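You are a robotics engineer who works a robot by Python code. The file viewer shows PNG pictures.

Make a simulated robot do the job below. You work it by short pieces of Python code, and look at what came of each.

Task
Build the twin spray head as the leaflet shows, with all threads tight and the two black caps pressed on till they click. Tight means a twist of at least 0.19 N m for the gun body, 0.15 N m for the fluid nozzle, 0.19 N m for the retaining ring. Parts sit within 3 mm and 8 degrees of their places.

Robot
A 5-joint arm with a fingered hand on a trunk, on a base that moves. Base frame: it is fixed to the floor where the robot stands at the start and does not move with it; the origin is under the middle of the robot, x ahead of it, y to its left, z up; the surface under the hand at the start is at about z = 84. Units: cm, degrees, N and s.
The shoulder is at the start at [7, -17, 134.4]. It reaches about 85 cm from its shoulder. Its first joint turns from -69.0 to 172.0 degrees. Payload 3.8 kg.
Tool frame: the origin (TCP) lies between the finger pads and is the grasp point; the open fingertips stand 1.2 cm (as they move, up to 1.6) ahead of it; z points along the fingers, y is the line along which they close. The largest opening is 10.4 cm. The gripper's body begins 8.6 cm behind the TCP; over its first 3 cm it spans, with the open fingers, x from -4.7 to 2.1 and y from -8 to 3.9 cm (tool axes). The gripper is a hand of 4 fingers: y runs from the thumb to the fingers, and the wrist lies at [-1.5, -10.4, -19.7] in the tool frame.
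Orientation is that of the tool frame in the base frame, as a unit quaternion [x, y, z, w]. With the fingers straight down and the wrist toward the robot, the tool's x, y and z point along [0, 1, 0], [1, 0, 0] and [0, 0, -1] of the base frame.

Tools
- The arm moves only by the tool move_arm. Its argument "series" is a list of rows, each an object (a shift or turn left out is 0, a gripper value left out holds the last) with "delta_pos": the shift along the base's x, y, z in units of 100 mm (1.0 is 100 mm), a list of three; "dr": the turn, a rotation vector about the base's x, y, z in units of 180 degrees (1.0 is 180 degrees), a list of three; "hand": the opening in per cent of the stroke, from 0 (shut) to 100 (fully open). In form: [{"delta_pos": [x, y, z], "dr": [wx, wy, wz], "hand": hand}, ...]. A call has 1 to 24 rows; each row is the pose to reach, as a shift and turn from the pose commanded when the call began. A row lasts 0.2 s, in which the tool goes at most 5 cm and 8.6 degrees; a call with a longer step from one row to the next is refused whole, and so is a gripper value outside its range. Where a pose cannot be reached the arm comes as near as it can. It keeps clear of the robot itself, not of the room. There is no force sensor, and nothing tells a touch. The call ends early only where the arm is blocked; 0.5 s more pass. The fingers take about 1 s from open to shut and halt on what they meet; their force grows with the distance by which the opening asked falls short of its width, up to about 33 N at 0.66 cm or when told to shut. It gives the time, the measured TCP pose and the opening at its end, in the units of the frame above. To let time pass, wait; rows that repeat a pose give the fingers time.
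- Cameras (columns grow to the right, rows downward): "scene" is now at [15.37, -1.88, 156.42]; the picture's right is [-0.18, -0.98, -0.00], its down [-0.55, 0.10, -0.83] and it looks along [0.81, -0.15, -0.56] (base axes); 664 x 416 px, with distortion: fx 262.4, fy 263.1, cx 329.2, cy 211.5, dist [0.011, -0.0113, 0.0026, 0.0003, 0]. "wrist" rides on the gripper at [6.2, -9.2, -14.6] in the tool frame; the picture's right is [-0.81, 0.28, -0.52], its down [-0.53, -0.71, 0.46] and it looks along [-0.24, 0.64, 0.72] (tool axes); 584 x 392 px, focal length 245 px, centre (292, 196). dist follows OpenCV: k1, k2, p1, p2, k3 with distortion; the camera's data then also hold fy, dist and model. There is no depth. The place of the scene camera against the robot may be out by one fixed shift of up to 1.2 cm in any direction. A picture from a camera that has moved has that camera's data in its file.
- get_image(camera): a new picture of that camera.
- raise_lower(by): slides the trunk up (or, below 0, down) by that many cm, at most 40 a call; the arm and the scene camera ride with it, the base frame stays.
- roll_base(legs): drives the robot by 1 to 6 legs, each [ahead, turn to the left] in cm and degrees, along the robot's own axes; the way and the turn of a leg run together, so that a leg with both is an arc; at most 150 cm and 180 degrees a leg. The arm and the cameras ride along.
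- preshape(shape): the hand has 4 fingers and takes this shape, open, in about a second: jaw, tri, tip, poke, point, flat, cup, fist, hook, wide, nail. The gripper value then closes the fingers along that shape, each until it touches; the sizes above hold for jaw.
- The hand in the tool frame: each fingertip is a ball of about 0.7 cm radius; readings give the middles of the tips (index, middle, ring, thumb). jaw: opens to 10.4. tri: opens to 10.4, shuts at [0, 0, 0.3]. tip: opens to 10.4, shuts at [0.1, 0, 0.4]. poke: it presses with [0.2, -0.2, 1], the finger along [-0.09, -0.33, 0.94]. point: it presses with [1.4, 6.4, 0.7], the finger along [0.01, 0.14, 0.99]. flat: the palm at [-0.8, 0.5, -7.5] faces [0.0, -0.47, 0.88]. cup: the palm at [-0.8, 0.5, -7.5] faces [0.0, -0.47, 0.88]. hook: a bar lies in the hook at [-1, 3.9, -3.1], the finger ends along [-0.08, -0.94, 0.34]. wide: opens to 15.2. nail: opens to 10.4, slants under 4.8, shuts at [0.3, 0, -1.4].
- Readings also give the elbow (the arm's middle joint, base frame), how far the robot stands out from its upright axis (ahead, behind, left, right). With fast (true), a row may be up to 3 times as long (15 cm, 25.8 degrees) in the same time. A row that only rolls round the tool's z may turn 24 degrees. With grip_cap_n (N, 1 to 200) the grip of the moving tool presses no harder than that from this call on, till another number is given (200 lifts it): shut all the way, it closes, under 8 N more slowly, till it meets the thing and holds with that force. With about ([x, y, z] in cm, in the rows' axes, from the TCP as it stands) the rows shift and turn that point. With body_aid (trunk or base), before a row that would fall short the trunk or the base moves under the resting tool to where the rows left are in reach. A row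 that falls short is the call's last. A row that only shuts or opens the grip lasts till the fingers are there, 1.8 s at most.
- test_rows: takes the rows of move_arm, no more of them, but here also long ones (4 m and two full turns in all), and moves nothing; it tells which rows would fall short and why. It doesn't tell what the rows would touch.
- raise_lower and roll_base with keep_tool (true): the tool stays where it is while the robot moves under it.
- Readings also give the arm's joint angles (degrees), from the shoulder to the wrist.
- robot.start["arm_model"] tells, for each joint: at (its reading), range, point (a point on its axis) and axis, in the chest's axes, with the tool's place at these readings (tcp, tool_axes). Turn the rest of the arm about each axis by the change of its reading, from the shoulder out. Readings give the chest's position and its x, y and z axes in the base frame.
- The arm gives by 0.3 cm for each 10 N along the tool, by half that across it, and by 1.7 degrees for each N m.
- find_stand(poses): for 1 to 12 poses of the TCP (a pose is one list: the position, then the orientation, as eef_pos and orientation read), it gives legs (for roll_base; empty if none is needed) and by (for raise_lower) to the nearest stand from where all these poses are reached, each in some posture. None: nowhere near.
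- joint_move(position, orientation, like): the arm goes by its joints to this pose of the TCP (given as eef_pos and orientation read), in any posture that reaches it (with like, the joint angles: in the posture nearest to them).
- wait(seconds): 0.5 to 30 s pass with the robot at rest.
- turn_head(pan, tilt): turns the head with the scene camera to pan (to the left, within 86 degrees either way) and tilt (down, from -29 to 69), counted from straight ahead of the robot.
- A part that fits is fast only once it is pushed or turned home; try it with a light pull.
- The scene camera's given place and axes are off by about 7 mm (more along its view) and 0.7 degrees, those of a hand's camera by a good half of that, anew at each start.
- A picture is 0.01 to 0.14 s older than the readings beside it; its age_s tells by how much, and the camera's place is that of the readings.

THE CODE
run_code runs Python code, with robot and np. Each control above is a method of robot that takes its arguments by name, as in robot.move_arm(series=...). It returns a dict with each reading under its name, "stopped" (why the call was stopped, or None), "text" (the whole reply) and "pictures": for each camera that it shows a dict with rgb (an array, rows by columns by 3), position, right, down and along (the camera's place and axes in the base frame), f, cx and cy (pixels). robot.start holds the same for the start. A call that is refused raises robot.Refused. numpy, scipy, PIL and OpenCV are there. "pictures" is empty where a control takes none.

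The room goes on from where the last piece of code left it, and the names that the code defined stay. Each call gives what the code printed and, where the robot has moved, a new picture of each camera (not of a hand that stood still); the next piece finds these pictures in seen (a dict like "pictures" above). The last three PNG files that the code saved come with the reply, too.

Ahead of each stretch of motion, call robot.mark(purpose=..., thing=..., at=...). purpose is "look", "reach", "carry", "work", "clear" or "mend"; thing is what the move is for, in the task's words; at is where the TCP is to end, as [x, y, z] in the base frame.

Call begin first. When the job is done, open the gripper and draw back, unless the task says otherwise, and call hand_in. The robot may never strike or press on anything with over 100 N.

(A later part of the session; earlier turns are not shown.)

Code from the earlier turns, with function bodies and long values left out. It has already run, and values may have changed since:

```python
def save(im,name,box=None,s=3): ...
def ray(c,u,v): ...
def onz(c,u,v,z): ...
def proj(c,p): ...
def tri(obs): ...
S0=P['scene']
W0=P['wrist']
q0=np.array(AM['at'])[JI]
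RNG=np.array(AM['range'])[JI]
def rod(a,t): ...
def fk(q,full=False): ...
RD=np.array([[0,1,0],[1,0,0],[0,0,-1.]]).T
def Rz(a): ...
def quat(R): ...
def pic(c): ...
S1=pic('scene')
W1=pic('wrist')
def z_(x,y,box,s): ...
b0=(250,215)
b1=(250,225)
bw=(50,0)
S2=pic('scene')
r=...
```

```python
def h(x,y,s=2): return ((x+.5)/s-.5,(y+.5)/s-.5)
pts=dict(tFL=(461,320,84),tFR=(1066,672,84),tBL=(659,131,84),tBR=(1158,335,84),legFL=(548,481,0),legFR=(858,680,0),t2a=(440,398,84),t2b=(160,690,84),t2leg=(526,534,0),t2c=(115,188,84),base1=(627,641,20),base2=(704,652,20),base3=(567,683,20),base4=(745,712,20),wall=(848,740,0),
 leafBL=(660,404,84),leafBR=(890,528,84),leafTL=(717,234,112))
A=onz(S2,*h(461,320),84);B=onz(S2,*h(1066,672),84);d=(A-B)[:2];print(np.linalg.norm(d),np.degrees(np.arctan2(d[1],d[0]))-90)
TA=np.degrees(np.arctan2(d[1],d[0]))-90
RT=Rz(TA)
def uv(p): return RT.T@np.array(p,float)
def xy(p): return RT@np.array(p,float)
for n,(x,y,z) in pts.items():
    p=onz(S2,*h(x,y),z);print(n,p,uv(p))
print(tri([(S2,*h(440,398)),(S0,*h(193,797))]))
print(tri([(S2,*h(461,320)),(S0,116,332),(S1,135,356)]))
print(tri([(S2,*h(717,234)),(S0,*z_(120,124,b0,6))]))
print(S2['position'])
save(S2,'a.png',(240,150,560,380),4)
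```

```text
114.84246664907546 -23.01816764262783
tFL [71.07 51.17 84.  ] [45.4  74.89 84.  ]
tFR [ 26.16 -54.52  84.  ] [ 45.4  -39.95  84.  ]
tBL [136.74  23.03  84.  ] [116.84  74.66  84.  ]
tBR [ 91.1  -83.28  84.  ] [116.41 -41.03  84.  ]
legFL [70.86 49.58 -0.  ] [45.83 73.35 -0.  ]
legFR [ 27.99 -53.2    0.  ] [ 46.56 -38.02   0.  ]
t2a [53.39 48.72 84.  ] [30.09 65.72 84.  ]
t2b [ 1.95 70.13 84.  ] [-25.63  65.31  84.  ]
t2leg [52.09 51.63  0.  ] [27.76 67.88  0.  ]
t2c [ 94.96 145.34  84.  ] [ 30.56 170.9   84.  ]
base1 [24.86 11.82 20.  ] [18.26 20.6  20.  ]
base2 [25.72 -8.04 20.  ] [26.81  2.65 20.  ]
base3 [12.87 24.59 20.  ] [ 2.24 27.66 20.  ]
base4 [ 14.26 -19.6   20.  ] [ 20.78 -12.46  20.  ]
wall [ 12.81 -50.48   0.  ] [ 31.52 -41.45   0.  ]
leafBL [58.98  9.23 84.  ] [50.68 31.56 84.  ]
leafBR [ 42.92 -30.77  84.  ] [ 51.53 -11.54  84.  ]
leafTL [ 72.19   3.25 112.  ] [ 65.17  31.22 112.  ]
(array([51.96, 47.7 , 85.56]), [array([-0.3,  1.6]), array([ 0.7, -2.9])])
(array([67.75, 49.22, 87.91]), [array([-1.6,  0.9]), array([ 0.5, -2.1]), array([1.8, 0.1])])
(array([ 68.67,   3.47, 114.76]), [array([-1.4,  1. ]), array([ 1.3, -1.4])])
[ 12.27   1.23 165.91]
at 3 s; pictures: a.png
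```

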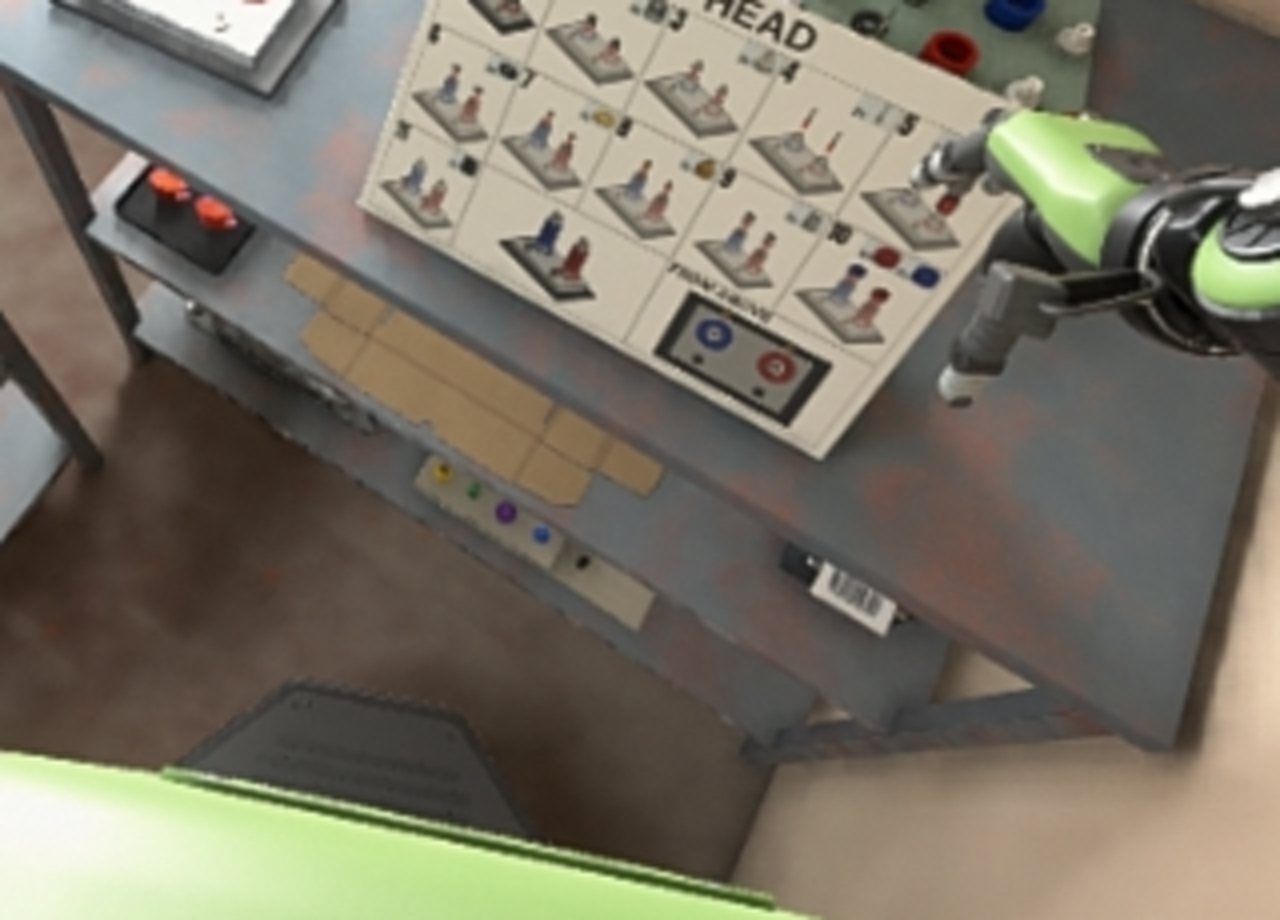

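```python
bb=(320,240)
L=dict(peg1=(245,218,85),nozzle=(295,222,85.5),peg2=(425,225,85),needle1=(620,245,85),cap1=(722,210,85.5),cap2=(210,308,85.5),washer=(333,365,84.5),aircap=(462,340,85.3),spring=(703,305,85.5),oring=(630,420,84.7),needle2=(652,528,85),ringB=(927,288,85.7),ringR=(838,455,85.7),piston1=(1087,335,85),piston2=(1037,500,85),bodyB=(422,430,94),bodyR=(1185,540,94),mBL=(122,155,84.3),mBR=(1098,212,84.3))
for n,(x,y,z) in L.items():
    p=onz(S1,*z_(x,y,bb,11),z);print(n,p,uv(p))
bb=(130,215)
for n,(x,y,z) in dict(cupB=(385,522,91),cupR=(565,547,91),postB=(338,652,88),postR=(527,678,88),FL=(205,715,85),FR=(632,775,85),BR=(730,540,85)).items():
    p=onz(S1,*z_(x,y,bb,6),z);print(n,p,uv(p))
print(tri([(S1,*z_(565,547,bb,6)),(W1,*z_(150,74,(50,0),4)),(S0,*z_(678,220,(130,250),8))]))
print(tri([(S1,*z_(632,775,bb,6)),(W1,*z_(50,303,(50,0),4)),(S0,*z_(765,548,(130,250),8))]))
print(tri([(S1,*z_(595,713,bb,6)),(W1,*z_(48,222,(50,0),4)),(S0,*z_(715,462,(130,250),8))]))
save(S2,'a.png',(400,105,530,195),10)
save(S0,'b.png',(320,215,450,300),10)
```

```text
peg1 [100.14 -22.93  85.  ] [101.14  18.05  85.  ]
nozzle [ 99.06 -24.79  85.5 ] [100.86  15.92  85.5 ]
peg2 [ 98.44 -30.18  85.  ] [102.4   10.71  85.  ]
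needle1 [ 95.93 -37.76  85.  ] [103.05   2.76  85.  ]
cap1 [ 96.64 -42.35  85.5 ] [105.51  -1.19  85.5 ]
cap2 [ 94.99 -20.35  85.5 ] [95.39 18.41 85.5 ]
washer [ 92.11 -24.72  84.5 ] [94.44 13.27 84.5 ]
aircap [ 91.77 -29.83  85.3 ] [96.13  8.43 85.3 ]
spring [ 91.71 -39.73  85.5 ] [99.94 -0.71 85.5 ]
oring [ 87.21 -35.25  84.7 ] [94.05  1.66 84.7 ]
needle2 [ 81.89 -34.26  85.  ] [88.76  0.49 85.  ]
ringB [ 90.85 -48.79  85.7 ] [102.69  -9.38  85.7 ]
ringR [ 83.39 -42.    85.7 ] [93.17 -6.05 85.7 ]
piston1 [ 87.99 -54.38  85.  ] [102.25 -15.64  85.  ]
piston2 [ 80.64 -48.81  85.  ] [ 93.3  -13.39  85.  ]
bodyB [ 80.23 -24.48  94.  ] [83.42  8.84 94.  ]
bodyR [ 71.37 -47.92  94.  ] [ 84.43 -16.2   94.  ]
mBL [105.47 -18.72  84.3 ] [104.39  24.01  84.3 ]
mBR [ 94.95 -58.39  84.3 ] [110.22 -16.62  84.3 ]
cupB [83.04 35.21 91.  ] [62.66 64.88 91.  ]
cupR [79.3  24.39 91.  ] [63.45 53.46 91.  ]
postB [76.78 37.12 88.  ] [56.15 64.19 88.  ]
postR [73.16 26.19 88.  ] [57.1  52.71 88.  ]
FL [76.19 45.   85.  ] [52.53 71.21 85.  ]
FR [68.18 20.5  85.  ] [54.74 45.52 85.  ]
BR [82.78 16.17 85.  ] [69.87 47.25 85.  ]
(array([81.13, 25.18, 88.82]), [array([-0.1, -0.2]), array([ 1.8, -2. ]), array([-0.,  2.])])
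(array([69.3 , 21.17, 82.85]), [array([-0.4,  0.7]), array([ 2.2, -2.4]), array([0.4, 1.6])])
(array([71.91, 23.03, 85.12]), [array([-0.3,  0.9]), array([ 2.6, -2.4]), array([0.1, 1.5])])
at 3 s; pictures: a.png, b.png
```

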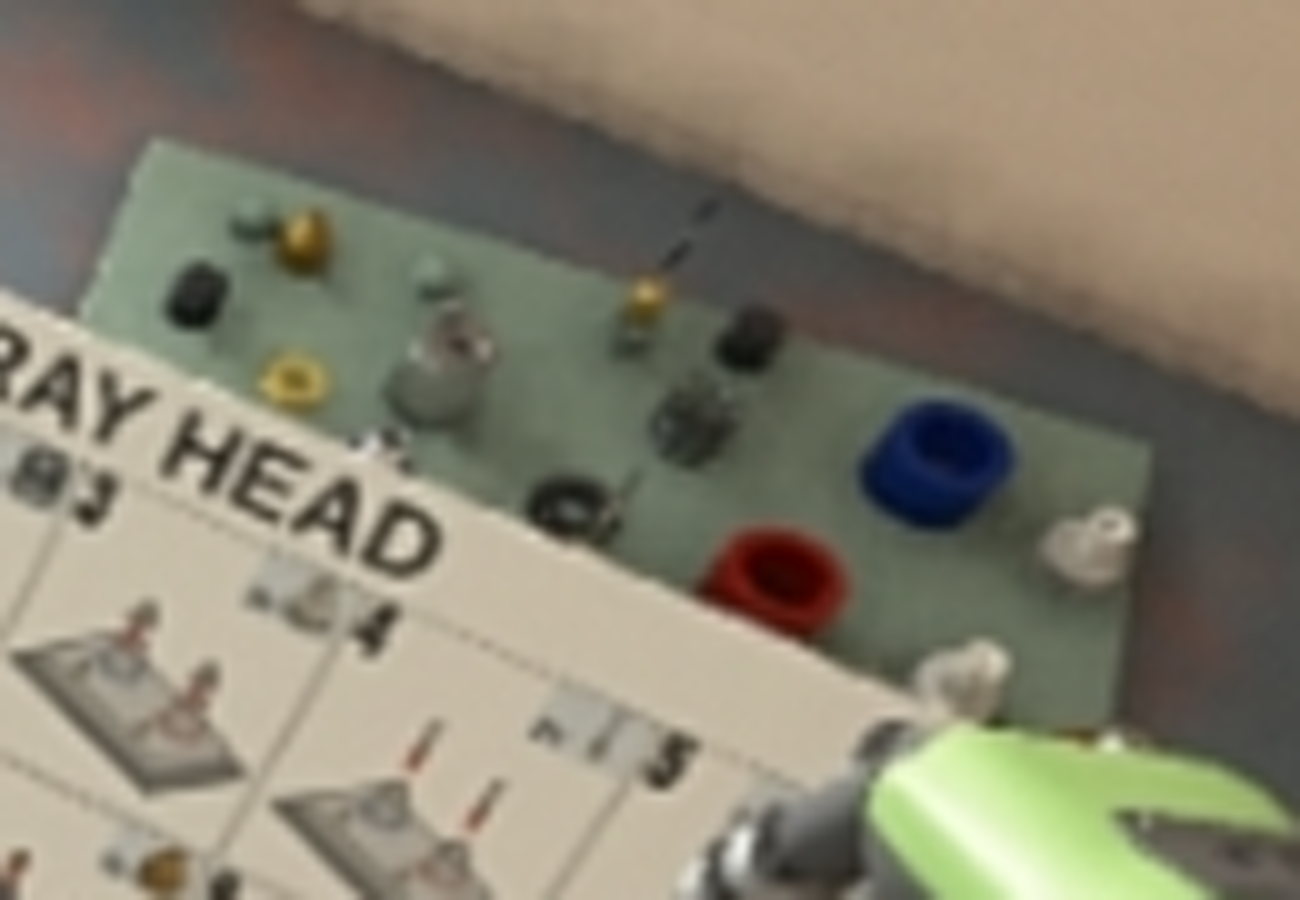

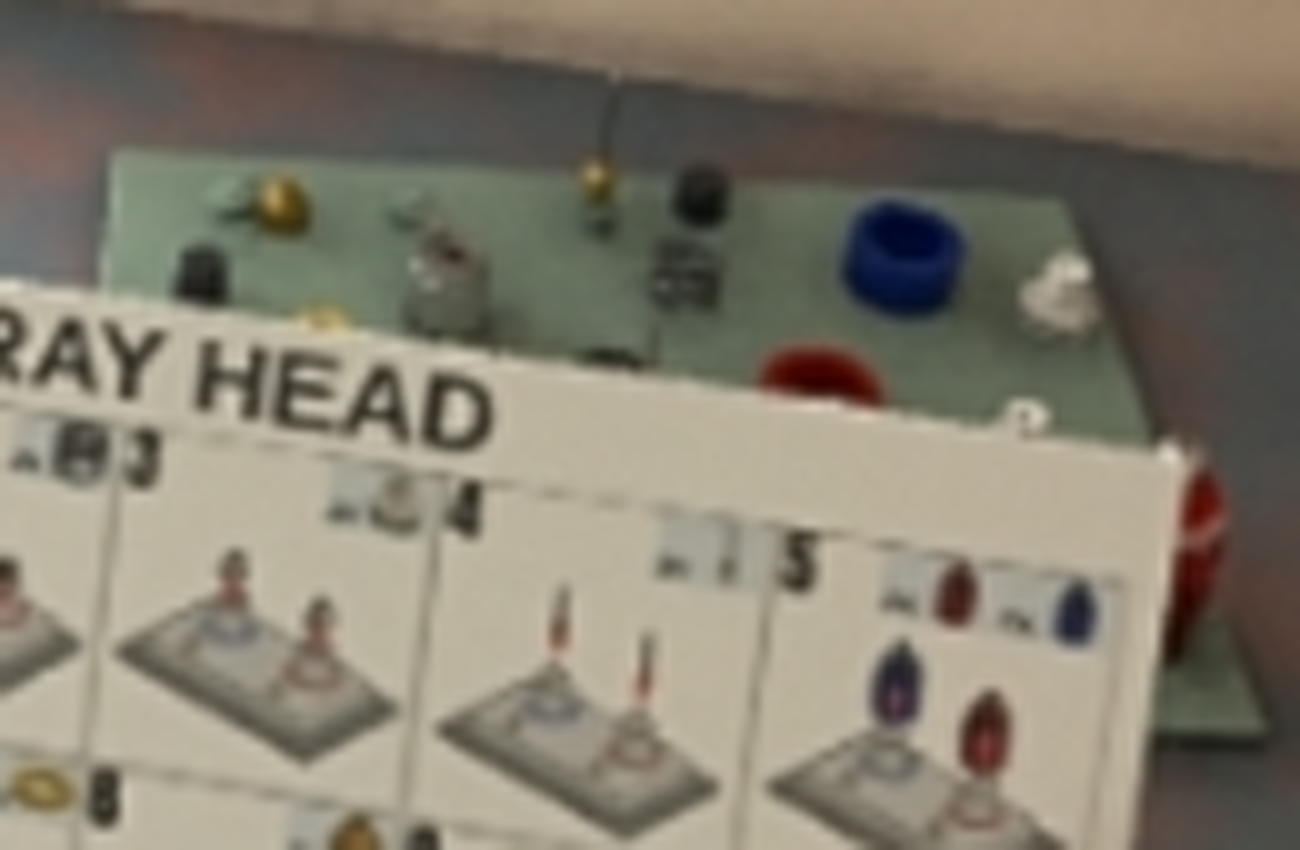

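```python
p_,R_,pts_,_=fk([0]*5,True)
SH=np.array([6.99,-16.935,0.01]);UP=np.array([2.98,0,-33.96]);FO=np.array([-2.96,0,-28.35])
RTL=R_.copy();WT=RTL.T@(pts_[3]-p_);A7=RTL.T@np.array([0,0,-1.]);LF=np.linalg.norm(FO)
print(WT,A7)
def Rx(a): return rod([1,0,0],np.radians(a))
def Ry(a): return rod([0,1,0],np.radians(a))
def ik_z(p,R,zs):
    # p,R in robot frame (z absolute); returns list of (z,q)
    out=[];W=p+R@WT;a7=R@A7
    def ev(z,sg,br):
        w=np.tile(W-SH,(len(z),1));w[:,2]-=z
        e=np.cross(w,a7);e=sg*e/np.linalg.norm(e,axis=1)[:,None]
        q2=br*np.arccos(np.clip(-e[:,1],-1,1));q1=np.arctan2(-br*e[:,0],br*e[:,2])
        a=np.c_[np.full(len(z),UP[0]),UP[2]*np.sin(q2),UP[2]*np.cos(q2)]
        E=np.c_[a[:,0]*np.cos(q1)-a[:,2]*np.sin(q1),a[:,1],a[:,0]*np.sin(q1)+a[:,2]*np.cos(q1)]
        return np.linalg.norm(w-E,axis=1)-LF,q1,q2,w,E
    for sg in(1,-1):
        for br in(1,-1):
            r=ev(zs,sg,br)[0]
            for i in np.where(r[:-1]*r[1:]<0)[0]:
                zz=np.linspace(zs[i],zs[i+1],21);rr=ev(zz,sg,br)[0];j=np.where(rr[:-1]*rr[1:]<=0)[0][0]
                z=zz[j]-rr[j]*(zz[j+1]-zz[j])/(rr[j+1]-rr[j])
                rs,q1,q2,w,E=ev(np.array([z]),sg,br)
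                if abs(rs[0])>0.02: continue
                q1=np.degrees(q1[0]);q2=np.degrees(q2[0]);Ru=Ry(-q1)@Rx(-q2)
                f=Ru.T@(w[0]-E[0]);q4=np.degrees(np.arctan2(f[0],-f[2])-np.arctan2(FO[0],-FO[2]))
                a=Ru.T@a7;q6=np.degrees(np.arctan2(a[0],-a[2]))-q4;q6=(q6+180)%360-180
                M=(Ru@Ry(-q4-q6)).T@R@RTL.T;q7=-np.degrees(np.arctan2(M[1,0],M[0,0]))
                q=np.array([q1,q2,q4,q6,q7])
                if np.all(q>=RNG[:,0]) and np.all(q<=RNG[:,1]): out.append((z,q))
    return out
ZS=np.arange(80,148.6,1.0)
p0=np.array([41.3,-23.76,116.77])
for a in range(-60,61,10): print(a,[(round(z,1),q.round(0).tolist()) for z,q in ik_z(p0,Rz(a)@RD,np.arange(80,180.))])
for a in (-40,-20,-10,10,20,40):
    print(a,robot.test_rows(series=[dict(dr=[0,0,a/180])])['text'])
for d in ([0,0,-.5],[0,0,-1],[0,0,-2],[1,0,0],[0,1,0],[0,-1,0],[2,0,0]):
    print(d,robot.test_rows(series=[dict(delta_pos=d)])['text'])
```

```text
[ -1.49 -10.44 -19.73] [0.  0.6 0.8]
-60 []
-50 []
-40 []
-30 []
-20 [(np.float64(155.8), [-6.0, 16.0, 132.0, -91.0, 27.0])]
-10 []
0 [(np.float64(148.3), [-53.0, 145.0, 139.0, -49.0, 145.0])]
10 [(np.float64(146.7), [-47.0, 137.0, 138.0, -39.0, 129.0])]
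20 [(np.float64(146.4), [-44.0, 131.0, 136.0, -30.0, 116.0])]
30 [(np.float64(146.3), [-43.0, 128.0, 133.0, -20.0, 105.0])]
40 [(np.float64(146.2), [-42.0, 127.0, 129.0, -10.0, 97.0])]
50 [(np.float64(145.7), [-41.0, 127.0, 126.0, -0.0, 89.0])]
60 [(np.float64(144.7), [-40.0, 129.0, 122.0, 10.0, 83.0])]
-40 would fall short: row 1 (row 1: joint 2 at its end (1 is at the shoulder); short by 0.1 cm and 39.0 degrees; no clear posture reaches the last pose from here; with body_aid the robot looks for a place from which the rows are in reach)
fingertips at the last pose, as now bent (base frame): [[46.1, -27.0, 116.5], [45.0, -28.4, 116.4], [44.0, -29.7, 116.8], [36.7, -20.0, 116.6]]
-20 would fall short: row 1 (row 1: joint 2 at its end (1 is at the shoulder); short by 0.1 cm and 19.0 degrees; no clear posture reaches the last pose from here; it does with the base -10.0 cm ahead and 0.0 to the left; it does with the tool turned by [13.0, -27.0, 0.0] degrees about the base axes; with body_aid the robot looks for a place from which the rows are in reach)
fingertips at the last pose, as now bent (base frame): [[46.9, -25.2, 116.5], [46.4, -26.8, 116.4], [45.8, -28.4, 116.8], [35.7, -21.7, 116.6]]
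-10 would fall short: row 1 (row 1: joint 2 at its end (1 is at the shoulder); short by 0.3 cm and 7.0 degrees; no clear posture reaches the last pose from here; it does with the base -30.0 cm ahead and 0.0 to the left and the trunk moved by -30.0; with body_aid the robot looks for a place from which the rows are in reach)
fingertips at the last pose, as now bent (base frame): [[47.1, -24.2, 116.5], [46.9, -25.9, 116.4], [46.6, -27.5, 116.8], [35.4, -22.7, 116.6]]
10 would fall short: row 1 (row 1: the arm can't take that pose from this posture; short by 0.3 cm and 7.0 degrees; no clear posture reaches the last pose from here; it does with the tool turned by [17.0, 25.0, 0.0] degrees about the base axes; with body_aid the robot looks for a place from which the rows are in reach)
fingertips at the last pose, as now bent (base frame): [[46.8, -22.1, 116.5], [47.2, -23.8, 116.4], [47.5, -25.5, 116.8], [35.4, -24.8, 116.6]]
20 would fall short: row 1 (row 1: the arm can't take that pose from this posture; short by 0.1 cm and 19.0 degrees; no clear posture reaches the last pose from here; it does with the tool turned by [6.0, 14.0, 0.0] degrees about the base axes; with body_aid the robot looks for a place from which the rows are in reach)
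fingertips at the last pose, as now bent (base frame): [[46.5, -21.2, 116.5], [47.2, -22.8, 116.4], [47.7, -24.4, 116.8], [35.7, -25.8, 116.6]]
40 would fall short: row 1 (row 1: the arm can't take that pose from this posture; short by 0.1 cm and 39.0 degrees; no clear posture reaches the last pose from here; with body_aid the robot looks for a place from which the rows are in reach)
fingertips at the last pose, as now bent (base frame): [[45.3, -19.6, 116.5], [46.5, -20.8, 116.4], [47.6, -22.1, 116.8], [36.7, -27.5, 116.6]]
[0, 0, -0.5] would fall short: row 1 (row 1: joint 2 at its end (1 is at the shoulder); short by 4.7 cm and 0.0 degrees; the last pose is in reach with the trunk moved by -5.0 cm; with body_aid the robot looks for a place from which the rows are in reach)
fingertips at the last pose, as now bent (base frame): [[47.0, -23.1, 111.5], [47.1, -24.8, 111.4], [47.1, -26.5, 111.8], [35.3, -23.7, 111.6]]
[0, 0, -1] would fall short: row 1 (row 1: joint 2 at its end (1 is at the shoulder); short by 9.7 cm and 0.0 degrees; the last pose is in reach with the trunk moved by -10.0 cm; with body_aid the robot looks for a place from which the rows are in reach)
fingertips at the last pose, as now bent (base frame): [[47.0, -23.1, 106.5], [47.1, -24.8, 106.4], [47.1, -26.5, 106.8], [35.3, -23.7, 106.6]]
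[0, 0, -2] would fall short: row 1 (row 1: joint 2 at its end (1 is at the shoulder); short by 19.7 cm and 0.0 degrees; the last pose is in reach with the trunk moved by -20.0 cm; with body_aid the robot looks for a place from which the rows are in reach)
fingertips at the last pose, as now bent (base frame): [[47.0, -23.1, 96.5], [47.1, -24.8, 96.4], [47.1, -26.5, 96.8], [35.3, -23.7, 96.6]]
[1, 0, 0] would fall short: row 1 (row 1: joint 2 at its end (1 is at the shoulder); short by 8.7 cm and 0.0 degrees; no clear posture reaches the last pose from here; it does with the base 10.0 cm ahead and 0.0 to the left; with body_aid the robot looks for a place from which the rows are in reach)
fingertips at the last pose, as now bent (base frame): [[57.0, -23.1, 116.5], [57.1, -24.8, 116.4], [57.1, -26.5, 116.8], [45.3, -23.7, 116.6]]
[0, 1, 0] would fall short: row 1 (row 1: joint 2 at its end (1 is at the shoulder); short by 9.6 cm and 0.0 degrees; no clear posture reaches the last pose from here; with body_aid the robot looks for a place from which the rows are in reach)
fingertips at the last pose, as now bent (base frame): [[47.0, -13.1, 116.5], [47.1, -14.8, 116.4], [47.1, -16.5, 116.8], [35.3, -13.7, 116.6]]
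[0, -1, 0] would fall short: row 1 (row 1: the arm can't take that pose from this posture; short by 9.1 cm and 0.0 degrees; no clear posture reaches the last pose from here; it does with the tool turned by [-11.0, -11.0, 0.0] degrees about the base axes; with body_aid the robot looks for a place from which the rows are in reach)
fingertips at the last pose, as now bent (base frame): [[47.0, -33.1, 116.5], [47.1, -34.8, 116.4], [47.1, -36.5, 116.8], [35.3, -33.7, 116.6]]
[2, 0, 0] would fall short: row 1 (row 1: joint 2 at its end (1 is at the shoulder); short by 18.7 cm and 0.0 degrees; the last pose is in reach with the trunk moved by -55.0 cm; with body_aid the robot looks for a place from which the rows are in reach)
fingertips at the last pose, as now bent (base frame): [[67.0, -23.1, 116.5], [67.1, -24.8, 116.4], [67.1, -26.5, 116.8], [55.3, -23.7, 116.6]]
at 3 s; pictures: scene, wrist
```

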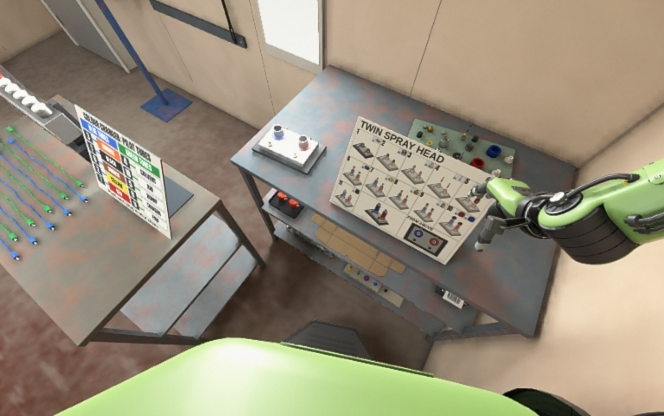

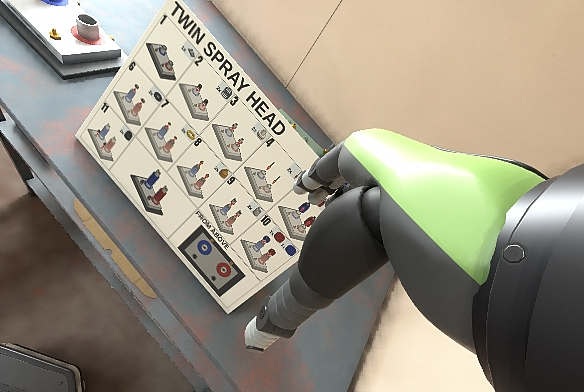

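```python
import time
def wfk(q,b):  # b=(x,y,heading,z)
    p,R=fk(q);Rb=Rz(b[2]);return Rb@p+np.array([b[0],b[1],b[3]]),Rb@R
QS=[[60,20,30,0,0],[20,60,40,20,60],[90,40,70,-30,-50],[-40,120,60,10,90],[40,90,20,-50,0]]
def allowed(x,y,th):
    poses=[]
    for q in QS:
        p,R=wfk(q,(x,y,th,138.27));poses.append(p.tolist()+quat(R))
    r=robot.find_stand(poses=poses);return r['text'].replace('\n',' ')
t=time.time()
for (x,y) in [(15,-7.5),(22.5,7.5),(30,22.5),(22.5,0)]:
    for th in (-30,0,15,30,45,60):
        print((x,y),uv([x,y,0])[:2],th,th+23,allowed(x,y,th))
print(time.time()-t)
```

```text
(15, -7.5) [16.74 -1.04] -30 -7 legs: None by: None
(15, -7.5) [16.74 -1.04] 0 23 legs: None by: None
(15, -7.5) [16.74 -1.04] 15 38 legs: None by: None
(15, -7.5) [16.74 -1.04] 30 53 legs: None by: None
(15, -7.5) [16.74 -1.04] 45 68 legs: None by: None
(15, -7.5) [16.74 -1.04] 60 83 legs: None by: None
(22.5, 7.5) [17.78 15.7 ] -30 -7 legs: None by: None
(22.5, 7.5) [17.78 15.7 ] 0 23 legs: None by: None
(22.5, 7.5) [17.78 15.7 ] 15 38 legs: None by: None
(22.5, 7.5) [17.78 15.7 ] 30 53 legs: None by: None
(22.5, 7.5) [17.78 15.7 ] 45 68 legs: None by: None
(22.5, 7.5) [17.78 15.7 ] 60 83 legs: None by: None
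(30, 22.5) [18.81 32.44] -30 -7 legs: None by: None
(30, 22.5) [18.81 32.44] 0 23 legs: None by: None
(30, 22.5) [18.81 32.44] 15 38 legs: None by: None
(30, 22.5) [18.81 32.44] 30 53 legs: None by: None
(30, 22.5) [18.81 32.44] 45 68 legs: None by: None
(30, 22.5) [18.81 32.44] 60 83 legs: None by: None
(22.5, 0) [20.71  8.8 ] -30 -7 legs: None by: None
(22.5, 0) [20.71  8.8 ] 0 23 legs: None by: None
(22.5, 0) [20.71  8.8 ] 15 38 legs: None by: None
(22.5, 0) [20.71  8.8 ] 30 53 legs: None by: None
(22.5, 0) [20.71  8.8 ] 45 68 legs: None by: None
(22.5, 0) [20.71  8.8 ] 60 83 legs: None by: None
5.454671382904053
at 3 s; pictures: scene, wrist
```

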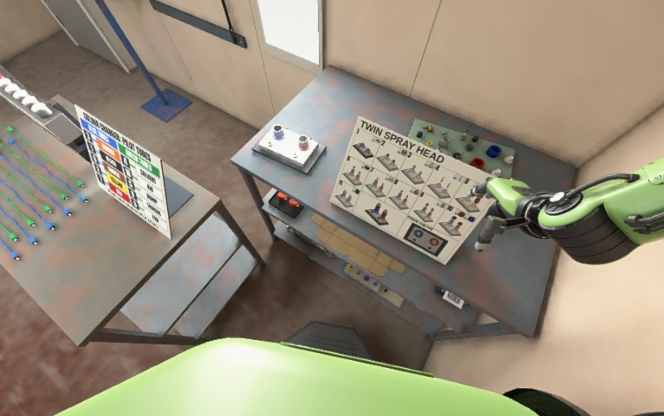

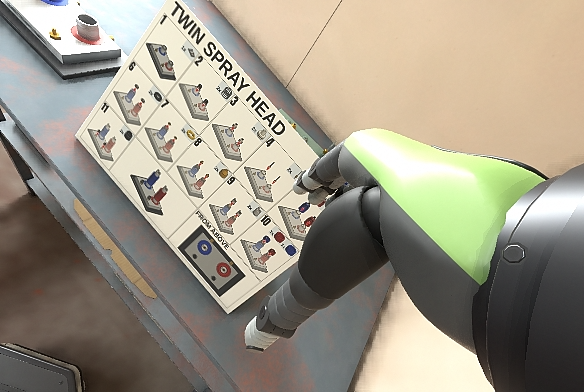

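```python
def allowed(x,y,th,QS,z=138.27):
    poses=[]
    for q in QS:
        p,R=wfk(q,(x,y,th,z));poses.append(p.tolist()+quat(R))
    r=robot.find_stand(poses=poses);return r['text'].replace('\n',' ')
for q in QS: print(q,allowed(0,0,0,[q]),'|',allowed(15,0,0,[q]))
Q2=[[80,10,20,0,0],[70,50,20,20,40]]
for (x,y) in [(15,-7.5),(22.5,7.5),(30,22.5),(22.5,0)]:
    for th in (-30,0,15,30,45):
        print((x,y),uv([x,y,0])[:2],th,th+23,allowed(x,y,th,Q2))
```

```text
[60, 20, 30, 0, 0] legs: [[7.5, 0.0], [0.0, 15.0]] by: -20.0 | legs: [[0.0, -26.6], [16.77, 0.0], [0.0, 41.6]] by: -30.0
[20, 60, 40, 20, 60] legs: [] by: -20.0 | legs: [[15.0, 0.0]] by: -20.0
[90, 40, 70, -30, -50] legs: [[0.0, -45.0], [10.61, 0.0], [0.0, 45.0]] by: -10.0 | legs: [[0.0, -26.6], [16.77, 0.0], [0.0, 26.6]] by: -10.0
[-40, 120, 60, 10, 90] legs: [] by: -10.0 | legs: [[15.0, 0.0]] by: -10.0
[40, 90, 20, -50, 0] legs: None by: None | legs: [[0.0, -90.0], [7.5, 0.0], [0.0, 90.0]] by: -10.0
(15, -7.5) [16.74 -1.04] -30 -7 legs: None by: None
(15, -7.5) [16.74 -1.04] 0 23 legs: None by: None
(15, -7.5) [16.74 -1.04] 15 38 legs: None by: None
(15, -7.5) [16.74 -1.04] 30 53 legs: None by: None
(15, -7.5) [16.74 -1.04] 45 68 legs: None by: None
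(22.5, 7.5) [17.78 15.7 ] -30 -7 legs: None by: None
(22.5, 7.5) [17.78 15.7 ] 0 23 legs: None by: None
(22.5, 7.5) [17.78 15.7 ] 15 38 legs: None by: None
(22.5, 7.5) [17.78 15.7 ] 30 53 legs: None by: None
(22.5, 7.5) [17.78 15.7 ] 45 68 legs: None by: None
(30, 22.5) [18.81 32.44] -30 -7 legs: None by: None
(30, 22.5) [18.81 32.44] 0 23 legs: None by: None
(30, 22.5) [18.81 32.44] 15 38 legs: None by: None
(30, 22.5) [18.81 32.44] 30 53 legs: None by: None
(30, 22.5) [18.81 32.44] 45 68 legs: None by: None
(22.5, 0) [20.71  8.8 ] -30 -7 legs: None by: None
(22.5, 0) [20.71  8.8 ] 0 23 legs: None by: None
(22.5, 0) [20.71  8.8 ] 15 38 legs: None by: None
(22.5, 0) [20.71  8.8 ] 30 53 legs: None by: None
(22.5, 0) [20.71  8.8 ] 45 68 legs: None by: None
at 3 s; pictures: scene, wrist
```

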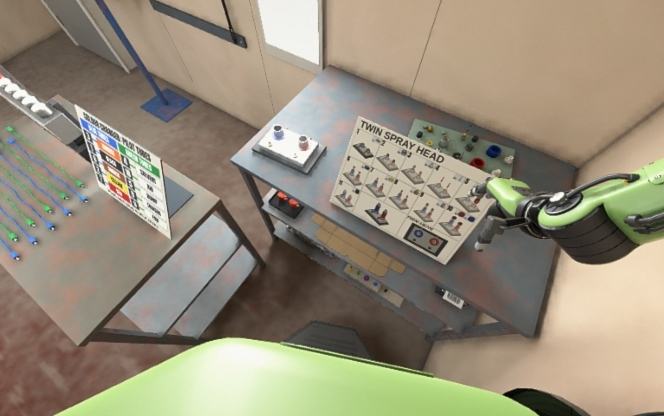

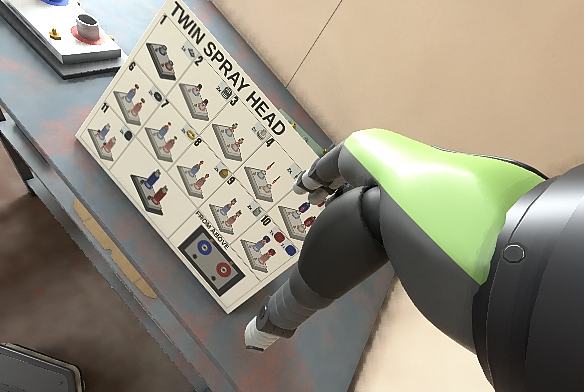

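```python
from scipy.optimize import least_squares, minimize
def cfk(q):
    q1,q2,q4,q6,q7=q
    Ru=Ry(-q1)@Rx(-q2);E=SH+Ru@UP;Rf=Ru@Ry(-q4);W=E+Rf@FO;R=Rf@Ry(-q6)@Rz(-q7)@RTL
    return W-R@WT,R,E,W
print(cfk(q0)[0],fk(q0)[0]); 
LEAF=dict(b=np.array([51.,84.]),t=np.array([65.,112.]),v0=-11.5,v1=31.5)
def dleaf(P):
    P=np.atleast_2d(P);a=LEAF['b'];d=LEAF['t']-a;X=P[:,[0,2]]-a;t=np.clip(X@d/(d@d),0,1);e=X-t[:,None]*d
    dv=np.maximum(0,np.maximum(LEAF['v0']-P[:,1],P[:,1]-LEAF['v1']))
    return np.sqrt((e**2).sum(1)+dv**2)
HANDP=np.array([[6.2,-9.2,-14.6,3.5],[-1.5,-7,-15,4.5],[-1.2,-3,-10,4],[-1.2,2,-7,4],[-1,3,-3,3],[0,-4,-5,2.5],[0,0,0,2]])
def spheres(q,b):
    # b in table coords (u,v,heading,z)
    p,R,E,W=cfk(q);t=np.linspace(0,1,9)[:,None]
    Pn=np.vstack([SH+(E-SH)*t,E+(W-E)*t[1:],p+HANDP[:,:3]@R.T])
    r=np.r_[[7,7,6,6,6,6,6,6,6.5],[6,5.5,5,5,5,5,5,5.5],HANDP[:,3]]
    Rb=Rz(b[2]);o=np.array([b[0],b[1],b[3]])
    return Pn@Rb.T+o,r,Rb@p+o,Rb@R
def clear(q,b):
    Pn,r,p,R=spheres(q,b)
    return np.minimum(dleaf(Pn)-r,Pn[:,1]+41.5-r)
def best(tg,bu,bv,th,margin=1.0,starts=None):
    res=[]
    for s in starts or ([-50,110,40,0,100,115],[-50,80,40,0,100,115],[70,30,10,-30,0,130],[0,70,20,0,60,125]):
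        def tl(x):
            Pn,r,p,R=spheres(x[:5],(bu,bv,th,x[5]));return 1000*(1+R[2,2])
        cons=[dict(type='eq',fun=lambda x:spheres(x[:5],(bu,bv,th,x[5]))[2]-tg),dict(type='ineq',fun=lambda x:clear(x[:5],(bu,bv,th,x[5]))-margin)]
        o=minimize(tl,s,method='SLSQP',bounds=[(a+3,b-3) for a,b in RNG]+[(95,148)],constraints=cons,options=dict(maxiter=100))
        if o.success: 
            R=spheres(o.x[:5],(bu,bv,th,o.x[5]))[3]
            res.append((np.degrees(np.arccos(-R[2,2])),o.x,np.degrees(np.arctan2(R[1,1],R[0,1]))))
    return min(res,key=lambda a:a[0]) if res else None
t=time.time()
for th in (30,50,70,90):
  for tg in ([105.5,-1,85.5],[103,-15,86],[100,0,86],[95,0,85]):
    bv=tg[1]-(Rz(th)@SH)[1]
    r=best(np.array(tg),16,bv,th);print(th,round(bv),tg,None if r is None else (round(r[0],1),r[1].round(0),round(r[2])))
print(time.time()-t)
```

```text
[ 41.23 -23.74 -31.57] [ 41.23 -23.73 -31.55]
30 10 [105.5, -1, 85.5] None
30 -4 [103, -15, 86] (np.float64(6.8), array([-63., 144.,  37.,  34., 159.,  99.]), 12)
30 11 [100, 0, 86] None
30 11 [95, 0, 85] (np.float64(49.4), array([ 12.,  53.,  98., -35.,  60., 102.]), 0)
50 5 [105.5, -1, 85.5] None
50 -9 [103, -15, 86] (np.float64(0.0), array([-63., 121.,  34.,  41., 140., 107.]), 28)
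50 6 [100, 0, 86] (np.float64(0.0), array([-63., 117.,  51.,  23., 138., 115.]), 26)
50 6 [95, 0, 85] (np.float64(0.0), array([-55., 110.,  61.,  24., 116., 117.]), 43)
70 -2 [105.5, -1, 85.5] (np.float64(42.3), array([-63.,  98.,  55.,  -9.,  90., 119.]), 53)
70 -16 [103, -15, 86] (np.float64(0.0), array([-63.,  98.,  31.,  36., 132., 115.]), 31)
70 -1 [100, 0, 86] (np.float64(0.0), array([-60.,  94.,  42.,  27., 124., 121.]), 34)
70 -1 [95, 0, 85] (np.float64(0.0), array([-55.,  86.,  51.,  25., 106., 125.]), 46)
90 -8 [105.5, -1, 85.5] None
90 -22 [103, -15, 86] (np.float64(0.0), array([116.,  95.,   9., -69., -45., 104.]), 33)
90 -7 [100, 0, 86] (np.float64(0.8), array([-63.,  76.,  32.,  23., 134., 126.]), 24)
90 -7 [95, 0, 85] (np.float64(0.0), array([-53.,  68.,  35.,  24., 111., 131.]), 37)
14.041176319122314
at 3 s; pictures: none, as the robot has not moved
```

```python
def resid_grid(X,Y,Z,yaw,sg,br):
    R=Rz(yaw)@RD;o=R@WT-SH;a7=R@A7
    w=np.stack([X+o[0],Y+o[1],Z+o[2]],-1)
    e=np.cross(w,a7);e=sg*e/np.linalg.norm(e,axis=-1)[...,None]
    q2=br*np.arccos(np.clip(-e[...,1],-1,1));q1=np.arctan2(-br*e[...,0],br*e[...,2])
    s1,c1,s2,c2=np.sin(q1),np.cos(q1),np.sin(q2),np.cos(q2)
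    ex=np.stack([c1,0*c1,s1],-1);ez=np.stack([-s1*c2,s2,c1*c2],-1)
    E=UP[0]*ex+UP[2]*ez;f=w-E
    r=np.linalg.norm(f,axis=-1)-LF
    q4=np.degrees(np.arctan2((f*ex).sum(-1),-(f*ez).sum(-1))-np.arctan2(FO[0],-FO[2]))
    q6=(np.degrees(np.arctan2(ex@a7,-(ez@a7)))-q4+180)%360-180
    q1=np.degrees(q1);q2=np.degrees(q2)
    ok=(q1>-64)&(q1<168)&(q2>-21)&(q2<145)&(q4>4)&(q4<142)&(abs(q6)<113)
    return r,ok,q1,q2,q4,q6
X,Y,Z=np.meshgrid(np.arange(-10,72,2.),np.arange(-85,30,2.),np.arange(-65,5,.25),indexing='ij')
yaws=np.arange(-170,170,5)
t=time.time()
bestr={}
for sg in (1,-1):
    run=np.zeros(X.shape,np.int16);mx=np.zeros(X.shape,np.int16);end=np.zeros(X.shape,np.int16)
    for a in yaws:
        r,ok,*_=resid_grid(X,Y,Z,a,sg,1)
        g=ok&(abs(r)<0.2);run=(run+1)*g;u=run>mx;mx[u]=run[u];end[u]=a
    bestr[sg]=(mx,end)
print(time.time()-t)
import matplotlib;matplotlib.use('Agg');import matplotlib.pyplot as plt
fig,ax=plt.subplots(2,3,figsize=(18,11))
for i,sg in enumerate((1,-1)):
    mx,end=bestr[sg];k=mx.argmax(2);m=mx.max(2);zz=np.take_along_axis(Z,k[...,None],2)[...,0];ee=np.take_along_axis(end,k[...,None],2)[...,0]
    for j,(D,tt) in enumerate((((m-1)*5,'range'),(zz,'z'),(ee,'end yaw'))):
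        im=ax[i,j].pcolormesh(-Y[...,0],X[...,0],np.where(m>1,D,np.nan),cmap='turbo');plt.colorbar(im);ax[i,j].set_title(f'{sg} {tt}');ax[i,j].set_aspect(1);ax[i,j].grid()
plt.tight_layout();plt.savefig('a.png',dpi=80)
```

```text
25.377298593521118
Traceback (most recent call last):
  File "code13", line 27, in <module>
    import matplotlib;matplotlib.use('Agg');import matplotlib.pyplot as plt
    ^^^^^^^^^^^^^^^^^
ModuleNotFoundError: No module named 'matplotlib'
at 3 s; pictures: none, as the robot has not moved
```

```python
for sg in (1,-1):
    mx,end=bestr[sg];k=mx.argmax(2);m=mx.max(2);zz=np.take_along_axis(Z,k[...,None],2)[...,0];ee=np.take_along_axis(end,k[...,None],2)[...,0]
    print('sg',sg,'cols y=',Y[0,::-3,0])
    for i in range(X.shape[0]-1,-1,-2):
        print('%3d'%X[i,0,0],' '.join('%3d/%3d'%((m[i,j]-1)*5,zz[i,j]) if m[i,j]>4 else '   .   ' for j in range(X.shape[1]-1,-1,-3)))
    idx=np.dstack(np.unravel_index(np.argsort(-m.ravel())[:25],m.shape))[0]
    for i,j in idx:
        p=(X[i,j,0],Y[i,j,0],zz[i,j]);a1=ee[i,j];a0=a1-(m[i,j]-1)*5
        print(np.array(p),a0,a1,[np.round(resid_grid(*[np.array(v) for v in p],a,sg,1)[2:],0) for a in (a0,a1)])
```

```text
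8. -33. -46.] -5 40 [array([-52.,  64., 129., -42.]), array([-61.,  88., 117.,  -4.])]
[ 28.   -35.   -47.25] -15 30 [array([-48.,  58., 126., -46.]), array([-59.,  83., 115.,  -7.])]
[ 28.   -31.   -44.75] 10 55 [array([-55.,  73., 130., -33.]), array([-63.,  97., 117.,   3.])]
[ 28.  -29.  -43.5] 20 65 [array([-57.,  80., 131., -29.]), array([-63., 104., 119.,   5.])]
[ 40.   -25.   -31.75] 15 55 [array([-47., 126., 137., -36.]), array([-45., 123., 123.,   3.])]
[ 30.   -23.   -37.75] 45 85 [array([-55., 104., 138., -22.]), array([-58., 122., 126.,   9.])]
[ 28.   -27.   -42.25] 35 75 [array([-59.,  89., 132., -21.]), array([-64., 110., 121.,   7.])]
[ 42.  -29.  -33.5] 5 45 [array([-51., 126., 131., -37.]), array([-47., 119., 117.,   2.])]
[ 28. -21. -37.] 50 90 [array([-57., 104., 142., -23.]), array([-58., 125., 131.,   7.])]
[ 24.   -27.   -44.75] 5 45 [array([-55.,  55., 137., -43.]), array([-64.,  86., 128., -13.])]
[ 40.   -43.   -41.25] -20 20 [array([-59., 109., 114., -36.]), array([-52., 100., 101.,   1.])]
[ 38.  -49.  -43.5] -30 10 [array([-62., 105., 106., -34.]), array([-53.,  94.,  93.,   3.])]
[ 40.   -23.   -29.75] 10 50 [array([-47., 137., 141., -43.]), array([-42., 126., 129.,  -4.])]
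[ 42. -31. -35.] 0 40 [array([-53., 124., 128., -38.]), array([-48., 116., 115.,   0.])]
[ 32.   -31.   -42.25] 20 60 [array([-55.,  90., 127., -25.]), array([-59., 106., 115.,   8.])]
[ 42.   -33.   -36.25] -5 35 [array([-55., 122., 126., -40.]), array([-49., 113., 114.,  -1.])]
[ 42. -35. -37.] -5 35 [array([-55., 118., 123., -36.]), array([-50., 111., 110.,   2.])]
[ 26.   -21.   -38.25] 55 95 [array([-60., 102., 141., -21.]), array([-62., 125., 131.,   6.])]
[ 30. -27. -41.] 35 75 [array([-57.,  94., 132., -21.]), array([-61., 113., 120.,   9.])]
[ 30.  -31.  -43.5] 20 60 [array([-56.,  84., 127., -25.]), array([-61., 103., 115.,   7.])]
[ 32.   -25.   -38.25] 40 75 [array([-54., 103., 134., -20.]), array([-57., 118., 123.,   8.])]
sg -1 cols y= [ 29.  23.  17.  11.   5.  -1.  -7. -13. -19. -25. -31. -37. -43. -49. -55. -61. -67. -73. -79. -85.]
 70    .       .       .       .       .       .       .       .       .       .       .       .       .       .       .       .       .       .       .       .   
 66    .       .       .       .       .       .       .       .       .       .       .       .       .       .       .       .       .       .       .       .   
 62    .       .       .       .       .       .       .       .       .       .       .       .       .       .       .       .       .       .       .       .   
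 58    .       .       .       .       .       .       .       .       .       .       .       .       .       .       .       .       .       .       .       .   
 54    .       .       .       .       .       .       .       .       .       .       .       .       .       .       .       .       .       .       .       .   
 50    .       .       .       .       .       .       .       .       .       .       .       .       .       .       .       .       .       .       .       .   
 46    .       .       .       .       .       .       .       .       .       .       .       .       .       .       .       .       .       .       .       .   
 42    .       .       .       .       .       .       .       .       .       .       .       .       .       .       .       .       .       .       .       .   
 38    .       .       .       .       .       .       .       .       .       .       .       .       .       .     25/-52    .       .       .     20/ -2    .   
 34    .       .       .       .       .       .       .       .       .       .       .       .       .       .       .       .       .       .     20/  0    .   
 30    .       .       .       .       .       .       .       .       .       .       .       .       .       .       .       .       .       .     25/  2    .   
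 26    .       .       .       .       .       .       .       .       .       .       .       .       .       .       .       .       .       .     20/  3  20/ -6
 22    .       .       .       .       .       .       .       .       .       .       .       .       .       .       .       .       .       .     20/  4  25/ -4
 18    .       .       .       .       .       .       .       .       .       .       .       .       .       .       .       .       .       .     25/  4  20/ -2
 14    .       .       .       .       .       .       .       .       .       .       .       .       .       .       .       .       .       .       .     25/ -1
 10    .       .       .       .       .       .       .       .       .       .       .       .       .       .       .       .       .       .       .     20/ -1
  6    .       .       .       .       .       .       .       .       .       .       .       .       .       .       .       .       .       .       .     20/  0
  2    .       .       .       .       .       .       .       .       .       .       .       .       .       .       .       .       .       .       .     25/ -1
 -2    .       .       .       .       .       .       .       .       .       .       .       .       .       .       .       .       .       .       .       .   
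 -6    .       .       .       .       .       .       .       .       .       .       .       .       .       .       .       .       .       .       .     20/ -2
-10    .       .       .       .       .       .       .       .       .       .       .       .       .       .       .       .       .       .       .     20/ -3
[ 34.  -57.  -58.5] -150 -110 [array([ 28.,  33.,  26., -83.]), array([  5.,  36.,  60., -76.])]
[ 36. -57. -56.] -145 -115 [array([ 25.,  34.,  37., -89.]), array([  9.,  36.,  59., -82.])]
[ 30.   -59.   -62.75] -130 -100 [array([ 14.,  34.,  35., -70.]), array([ -1.,  37.,  54., -59.])]
[ 28. -59. -64.] -120 -90 [array([  7.,  35.,  42., -65.]), array([ -7.,  37.,  56., -50.])]
[ 14.   -85.    -1.75] -100 -75 [array([ 80.,  86.,  40., -94.]), array([ 97.,  85.,  36., -91.])]
[  8. -85.  -1.] -110 -85 [array([ 76.,  91.,  40., -95.]), array([ 94.,  90.,  39., -93.])]
[ 22. -85.  -4.] -90 -65 [array([ 82.,  79.,  36., -89.]), array([100.,  79.,  28., -84.])]
[ 24.  -81.    1.5] -80 -55 [array([  87.,   77.,   47., -100.]), array([105.,  75.,  38., -97.])]
[  4.   -83.     1.75] -115 -90 [array([  76.,   95.,   45., -101.]), array([ 93.,  94.,  47., -99.])]
[  4. -85.  -1.] -115 -90 [array([ 75.,  95.,  38., -95.]), array([ 93.,  94.,  40., -93.])]
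[  2.   -83.     1.75] -120 -95 [array([  74.,   97.,   43., -102.]), array([ 90.,  96.,  46., -99.])]
[  2. -85.  -1.] -120 -95 [array([ 73.,  96.,  37., -95.]), array([ 90.,  95.,  39., -92.])]
[ 40.  -55.  -48.5] -150 -125 [array([  30.,   35.,   47., -105.]), array([  17.,   37.,   66., -101.])]
[ 30. -79.   2.] -70 -45 [array([ 91.,  71.,  46., -99.]), array([108.,  70.,  33., -96.])]
[ -8. -85.  -3.] -130 -105 [array([ 71., 104.,  26., -88.]), array([ 89., 104.,  34., -87.])]
[ -8.  -83.    0.5] -135 -110 [array([ 69., 105.,  33., -96.]), array([ 86., 104.,  40., -95.])]
[ 32.  -57.  -60.5] -125 -100 [array([ 10.,  34.,  49., -78.]), array([ -2.,  36.,  62., -67.])]
[ -4.   -83.     1.25] -130 -105 [array([ 70., 102.,  37., -99.]), array([ 87., 101.,  44., -97.])]
[ -6.  -81.    3.5] -135 -110 [array([  69.,  105.,   41., -105.]), array([  85.,  103.,   48., -102.])]
[  8.   -83.     1.75] -110 -85 [array([  77.,   92.,   46., -102.]), array([ 94.,  90.,  46., -99.])]
[  8.   -81.     3.75] -110 -85 [array([  77.,   92.,   52., -108.]), array([  94.,   90.,   52., -105.])]
[ 38.  -55.  -52.5] -140 -115 [array([ 22.,  34.,  51., -98.]), array([ 10.,  36.,  68., -91.])]
[ 20.  -81.    2.5] -85 -60 [array([  86.,   80.,   50., -102.]), array([ 103.,   78.,   43., -101.])]
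[ 12.  -81.    3.5] -100 -75 [array([  81.,   88.,   53., -106.]), array([  98.,   86.,   50., -104.])]
[ 18.   -79.     4.75] -85 -60 [array([  88.,   82.,   56., -109.]), array([ 104.,   79.,   49., -107.])]
at 3 s; pictures: none, as the robot has not moved
```

```python
sg=1
mx,end=bestr[sg];k=mx.argmax(2);m=mx.max(2);zz=np.take_along_axis(Z,k[...,None],2)[...,0];ee=np.take_along_axis(end,k[...,None],2)[...,0]
js=range(X.shape[1]-7,5,-3)
print('y= ',' '.join('%7d'%Y[0,j,0] for j in js))
for i in range(X.shape[0]-1,8,-2):
    print('%3d'%X[i,0,0],' '.join('%3d/%3d'%((m[i,j]-1)*5,zz[i,j]) if m[i,j]>4 else '   .   ' for j in js))
idx=np.dstack(np.unravel_index(np.argsort(-m.ravel())[:8],m.shape))[0]
for i,j in idx:
    p=(X[i,j,0],Y[i,j,0],zz[i,j]);a1=ee[i,j];a0=a1-(m[i,j]-1)*5
    print(np.array(p),a0,a1,[np.round(resid_grid(*[np.array(v) for v in p],a,sg,1)[2:],0) for a in (a0,a1)])
```

```text
y=       17      11       5      -1      -7     -13     -19     -25     -31     -37     -43     -49     -55     -61     -67     -73
 70    .       .       .       .       .       .       .       .       .       .       .       .       .       .       .       .   
 66    .       .       .       .       .       .       .       .       .       .       .       .       .       .       .       .   
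 62    .       .       .       .       .       .       .       .       .       .       .       .       .       .       .       .   
 58    .       .       .       .       .       .       .       .       .       .       .       .       .       .       .       .   
 54    .       .       .       .       .       .       .       .       .       .       .       .       .       .       .       .   
 50    .       .       .       .       .       .       .       .       .       .       .       .       .       .       .       .   
 46    .       .       .       .       .       .       .       .       .     20/-24    .     20/-19    .       .       .       .   
 42    .       .       .       .       .       .       .     25/-30  40/-35  35/-38  20/-40    .       .       .       .       .   
 38    .       .       .       .       .       .       .     30/-33  30/-38  25/-41  25/-42  40/-43    .       .       .       .   
 34    .       .       .       .       .       .       .     35/-36  30/-41  35/-43  25/-45  25/-46  25/-46  20/-45    .       .   
 30    .       .       .       .       .       .       .     45/-39  40/-43  30/-46  25/-49  20/-49    .     20/-48    .       .   
 26    .       .       .       .       .       .     20/-36  35/-41  35/-46    .       .       .     20/-53    .     20/-48    .   
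 22    .       .       .       .       .       .       .     20/-44    .       .       .       .       .     20/-54    .       .   
 18    .       .       .       .       .       .       .       .       .       .       .       .       .       .       .       .   
 14    .       .       .       .       .       .       .       .       .       .       .       .       .       .       .       .   
 10    .       .       .       .       .       .       .       .       .       .       .       .       .       .       .       .   
[ 26.   -29.   -44.75] -5 55 [array([-51.,  54., 136., -50.]), array([-64.,  95., 122.,  -2.])]
[ 28. -23. -39.] 45 95 [array([-58.,  99., 138., -23.]), array([-62., 125., 125.,  12.])]
[ 28.   -25.   -40.75] 40 90 [array([-59.,  93., 135., -22.]), array([-64., 120., 122.,  12.])]
[ 30.  -25.  -39.5] 40 85 [array([-56.,  98., 135., -22.]), array([-61., 120., 122.,  12.])]
[ 28. -33. -46.] -5 40 [array([-52.,  64., 129., -42.]), array([-61.,  88., 117.,  -4.])]
[ 28.   -35.   -47.25] -15 30 [array([-48.,  58., 126., -46.]), array([-59.,  83., 115.,  -7.])]
[ 28.   -31.   -44.75] 10 55 [array([-55.,  73., 130., -33.]), array([-63.,  97., 117.,   3.])]
[ 28.  -29.  -43.5] 20 65 [array([-57.,  80., 131., -29.]), array([-63., 104., 119.,   5.])]
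at 3 s; pictures: none, as the robot has not moved
```

```python
robot.mark(purpose="look",thing="floor and base at the left",at=[41.3,-23.8,116.8])
r=robot.turn_head(pan=60,tilt=69)
S3=pic('scene');save(S3,'a.png',None,2)
save(W1,'b.png',(0,300,140,392),6);save(W0,'c.png',(0,300,140,392),6)
```

```text
at 5 s; pictures: scene, wrist, a.png, b.png, c.png
```

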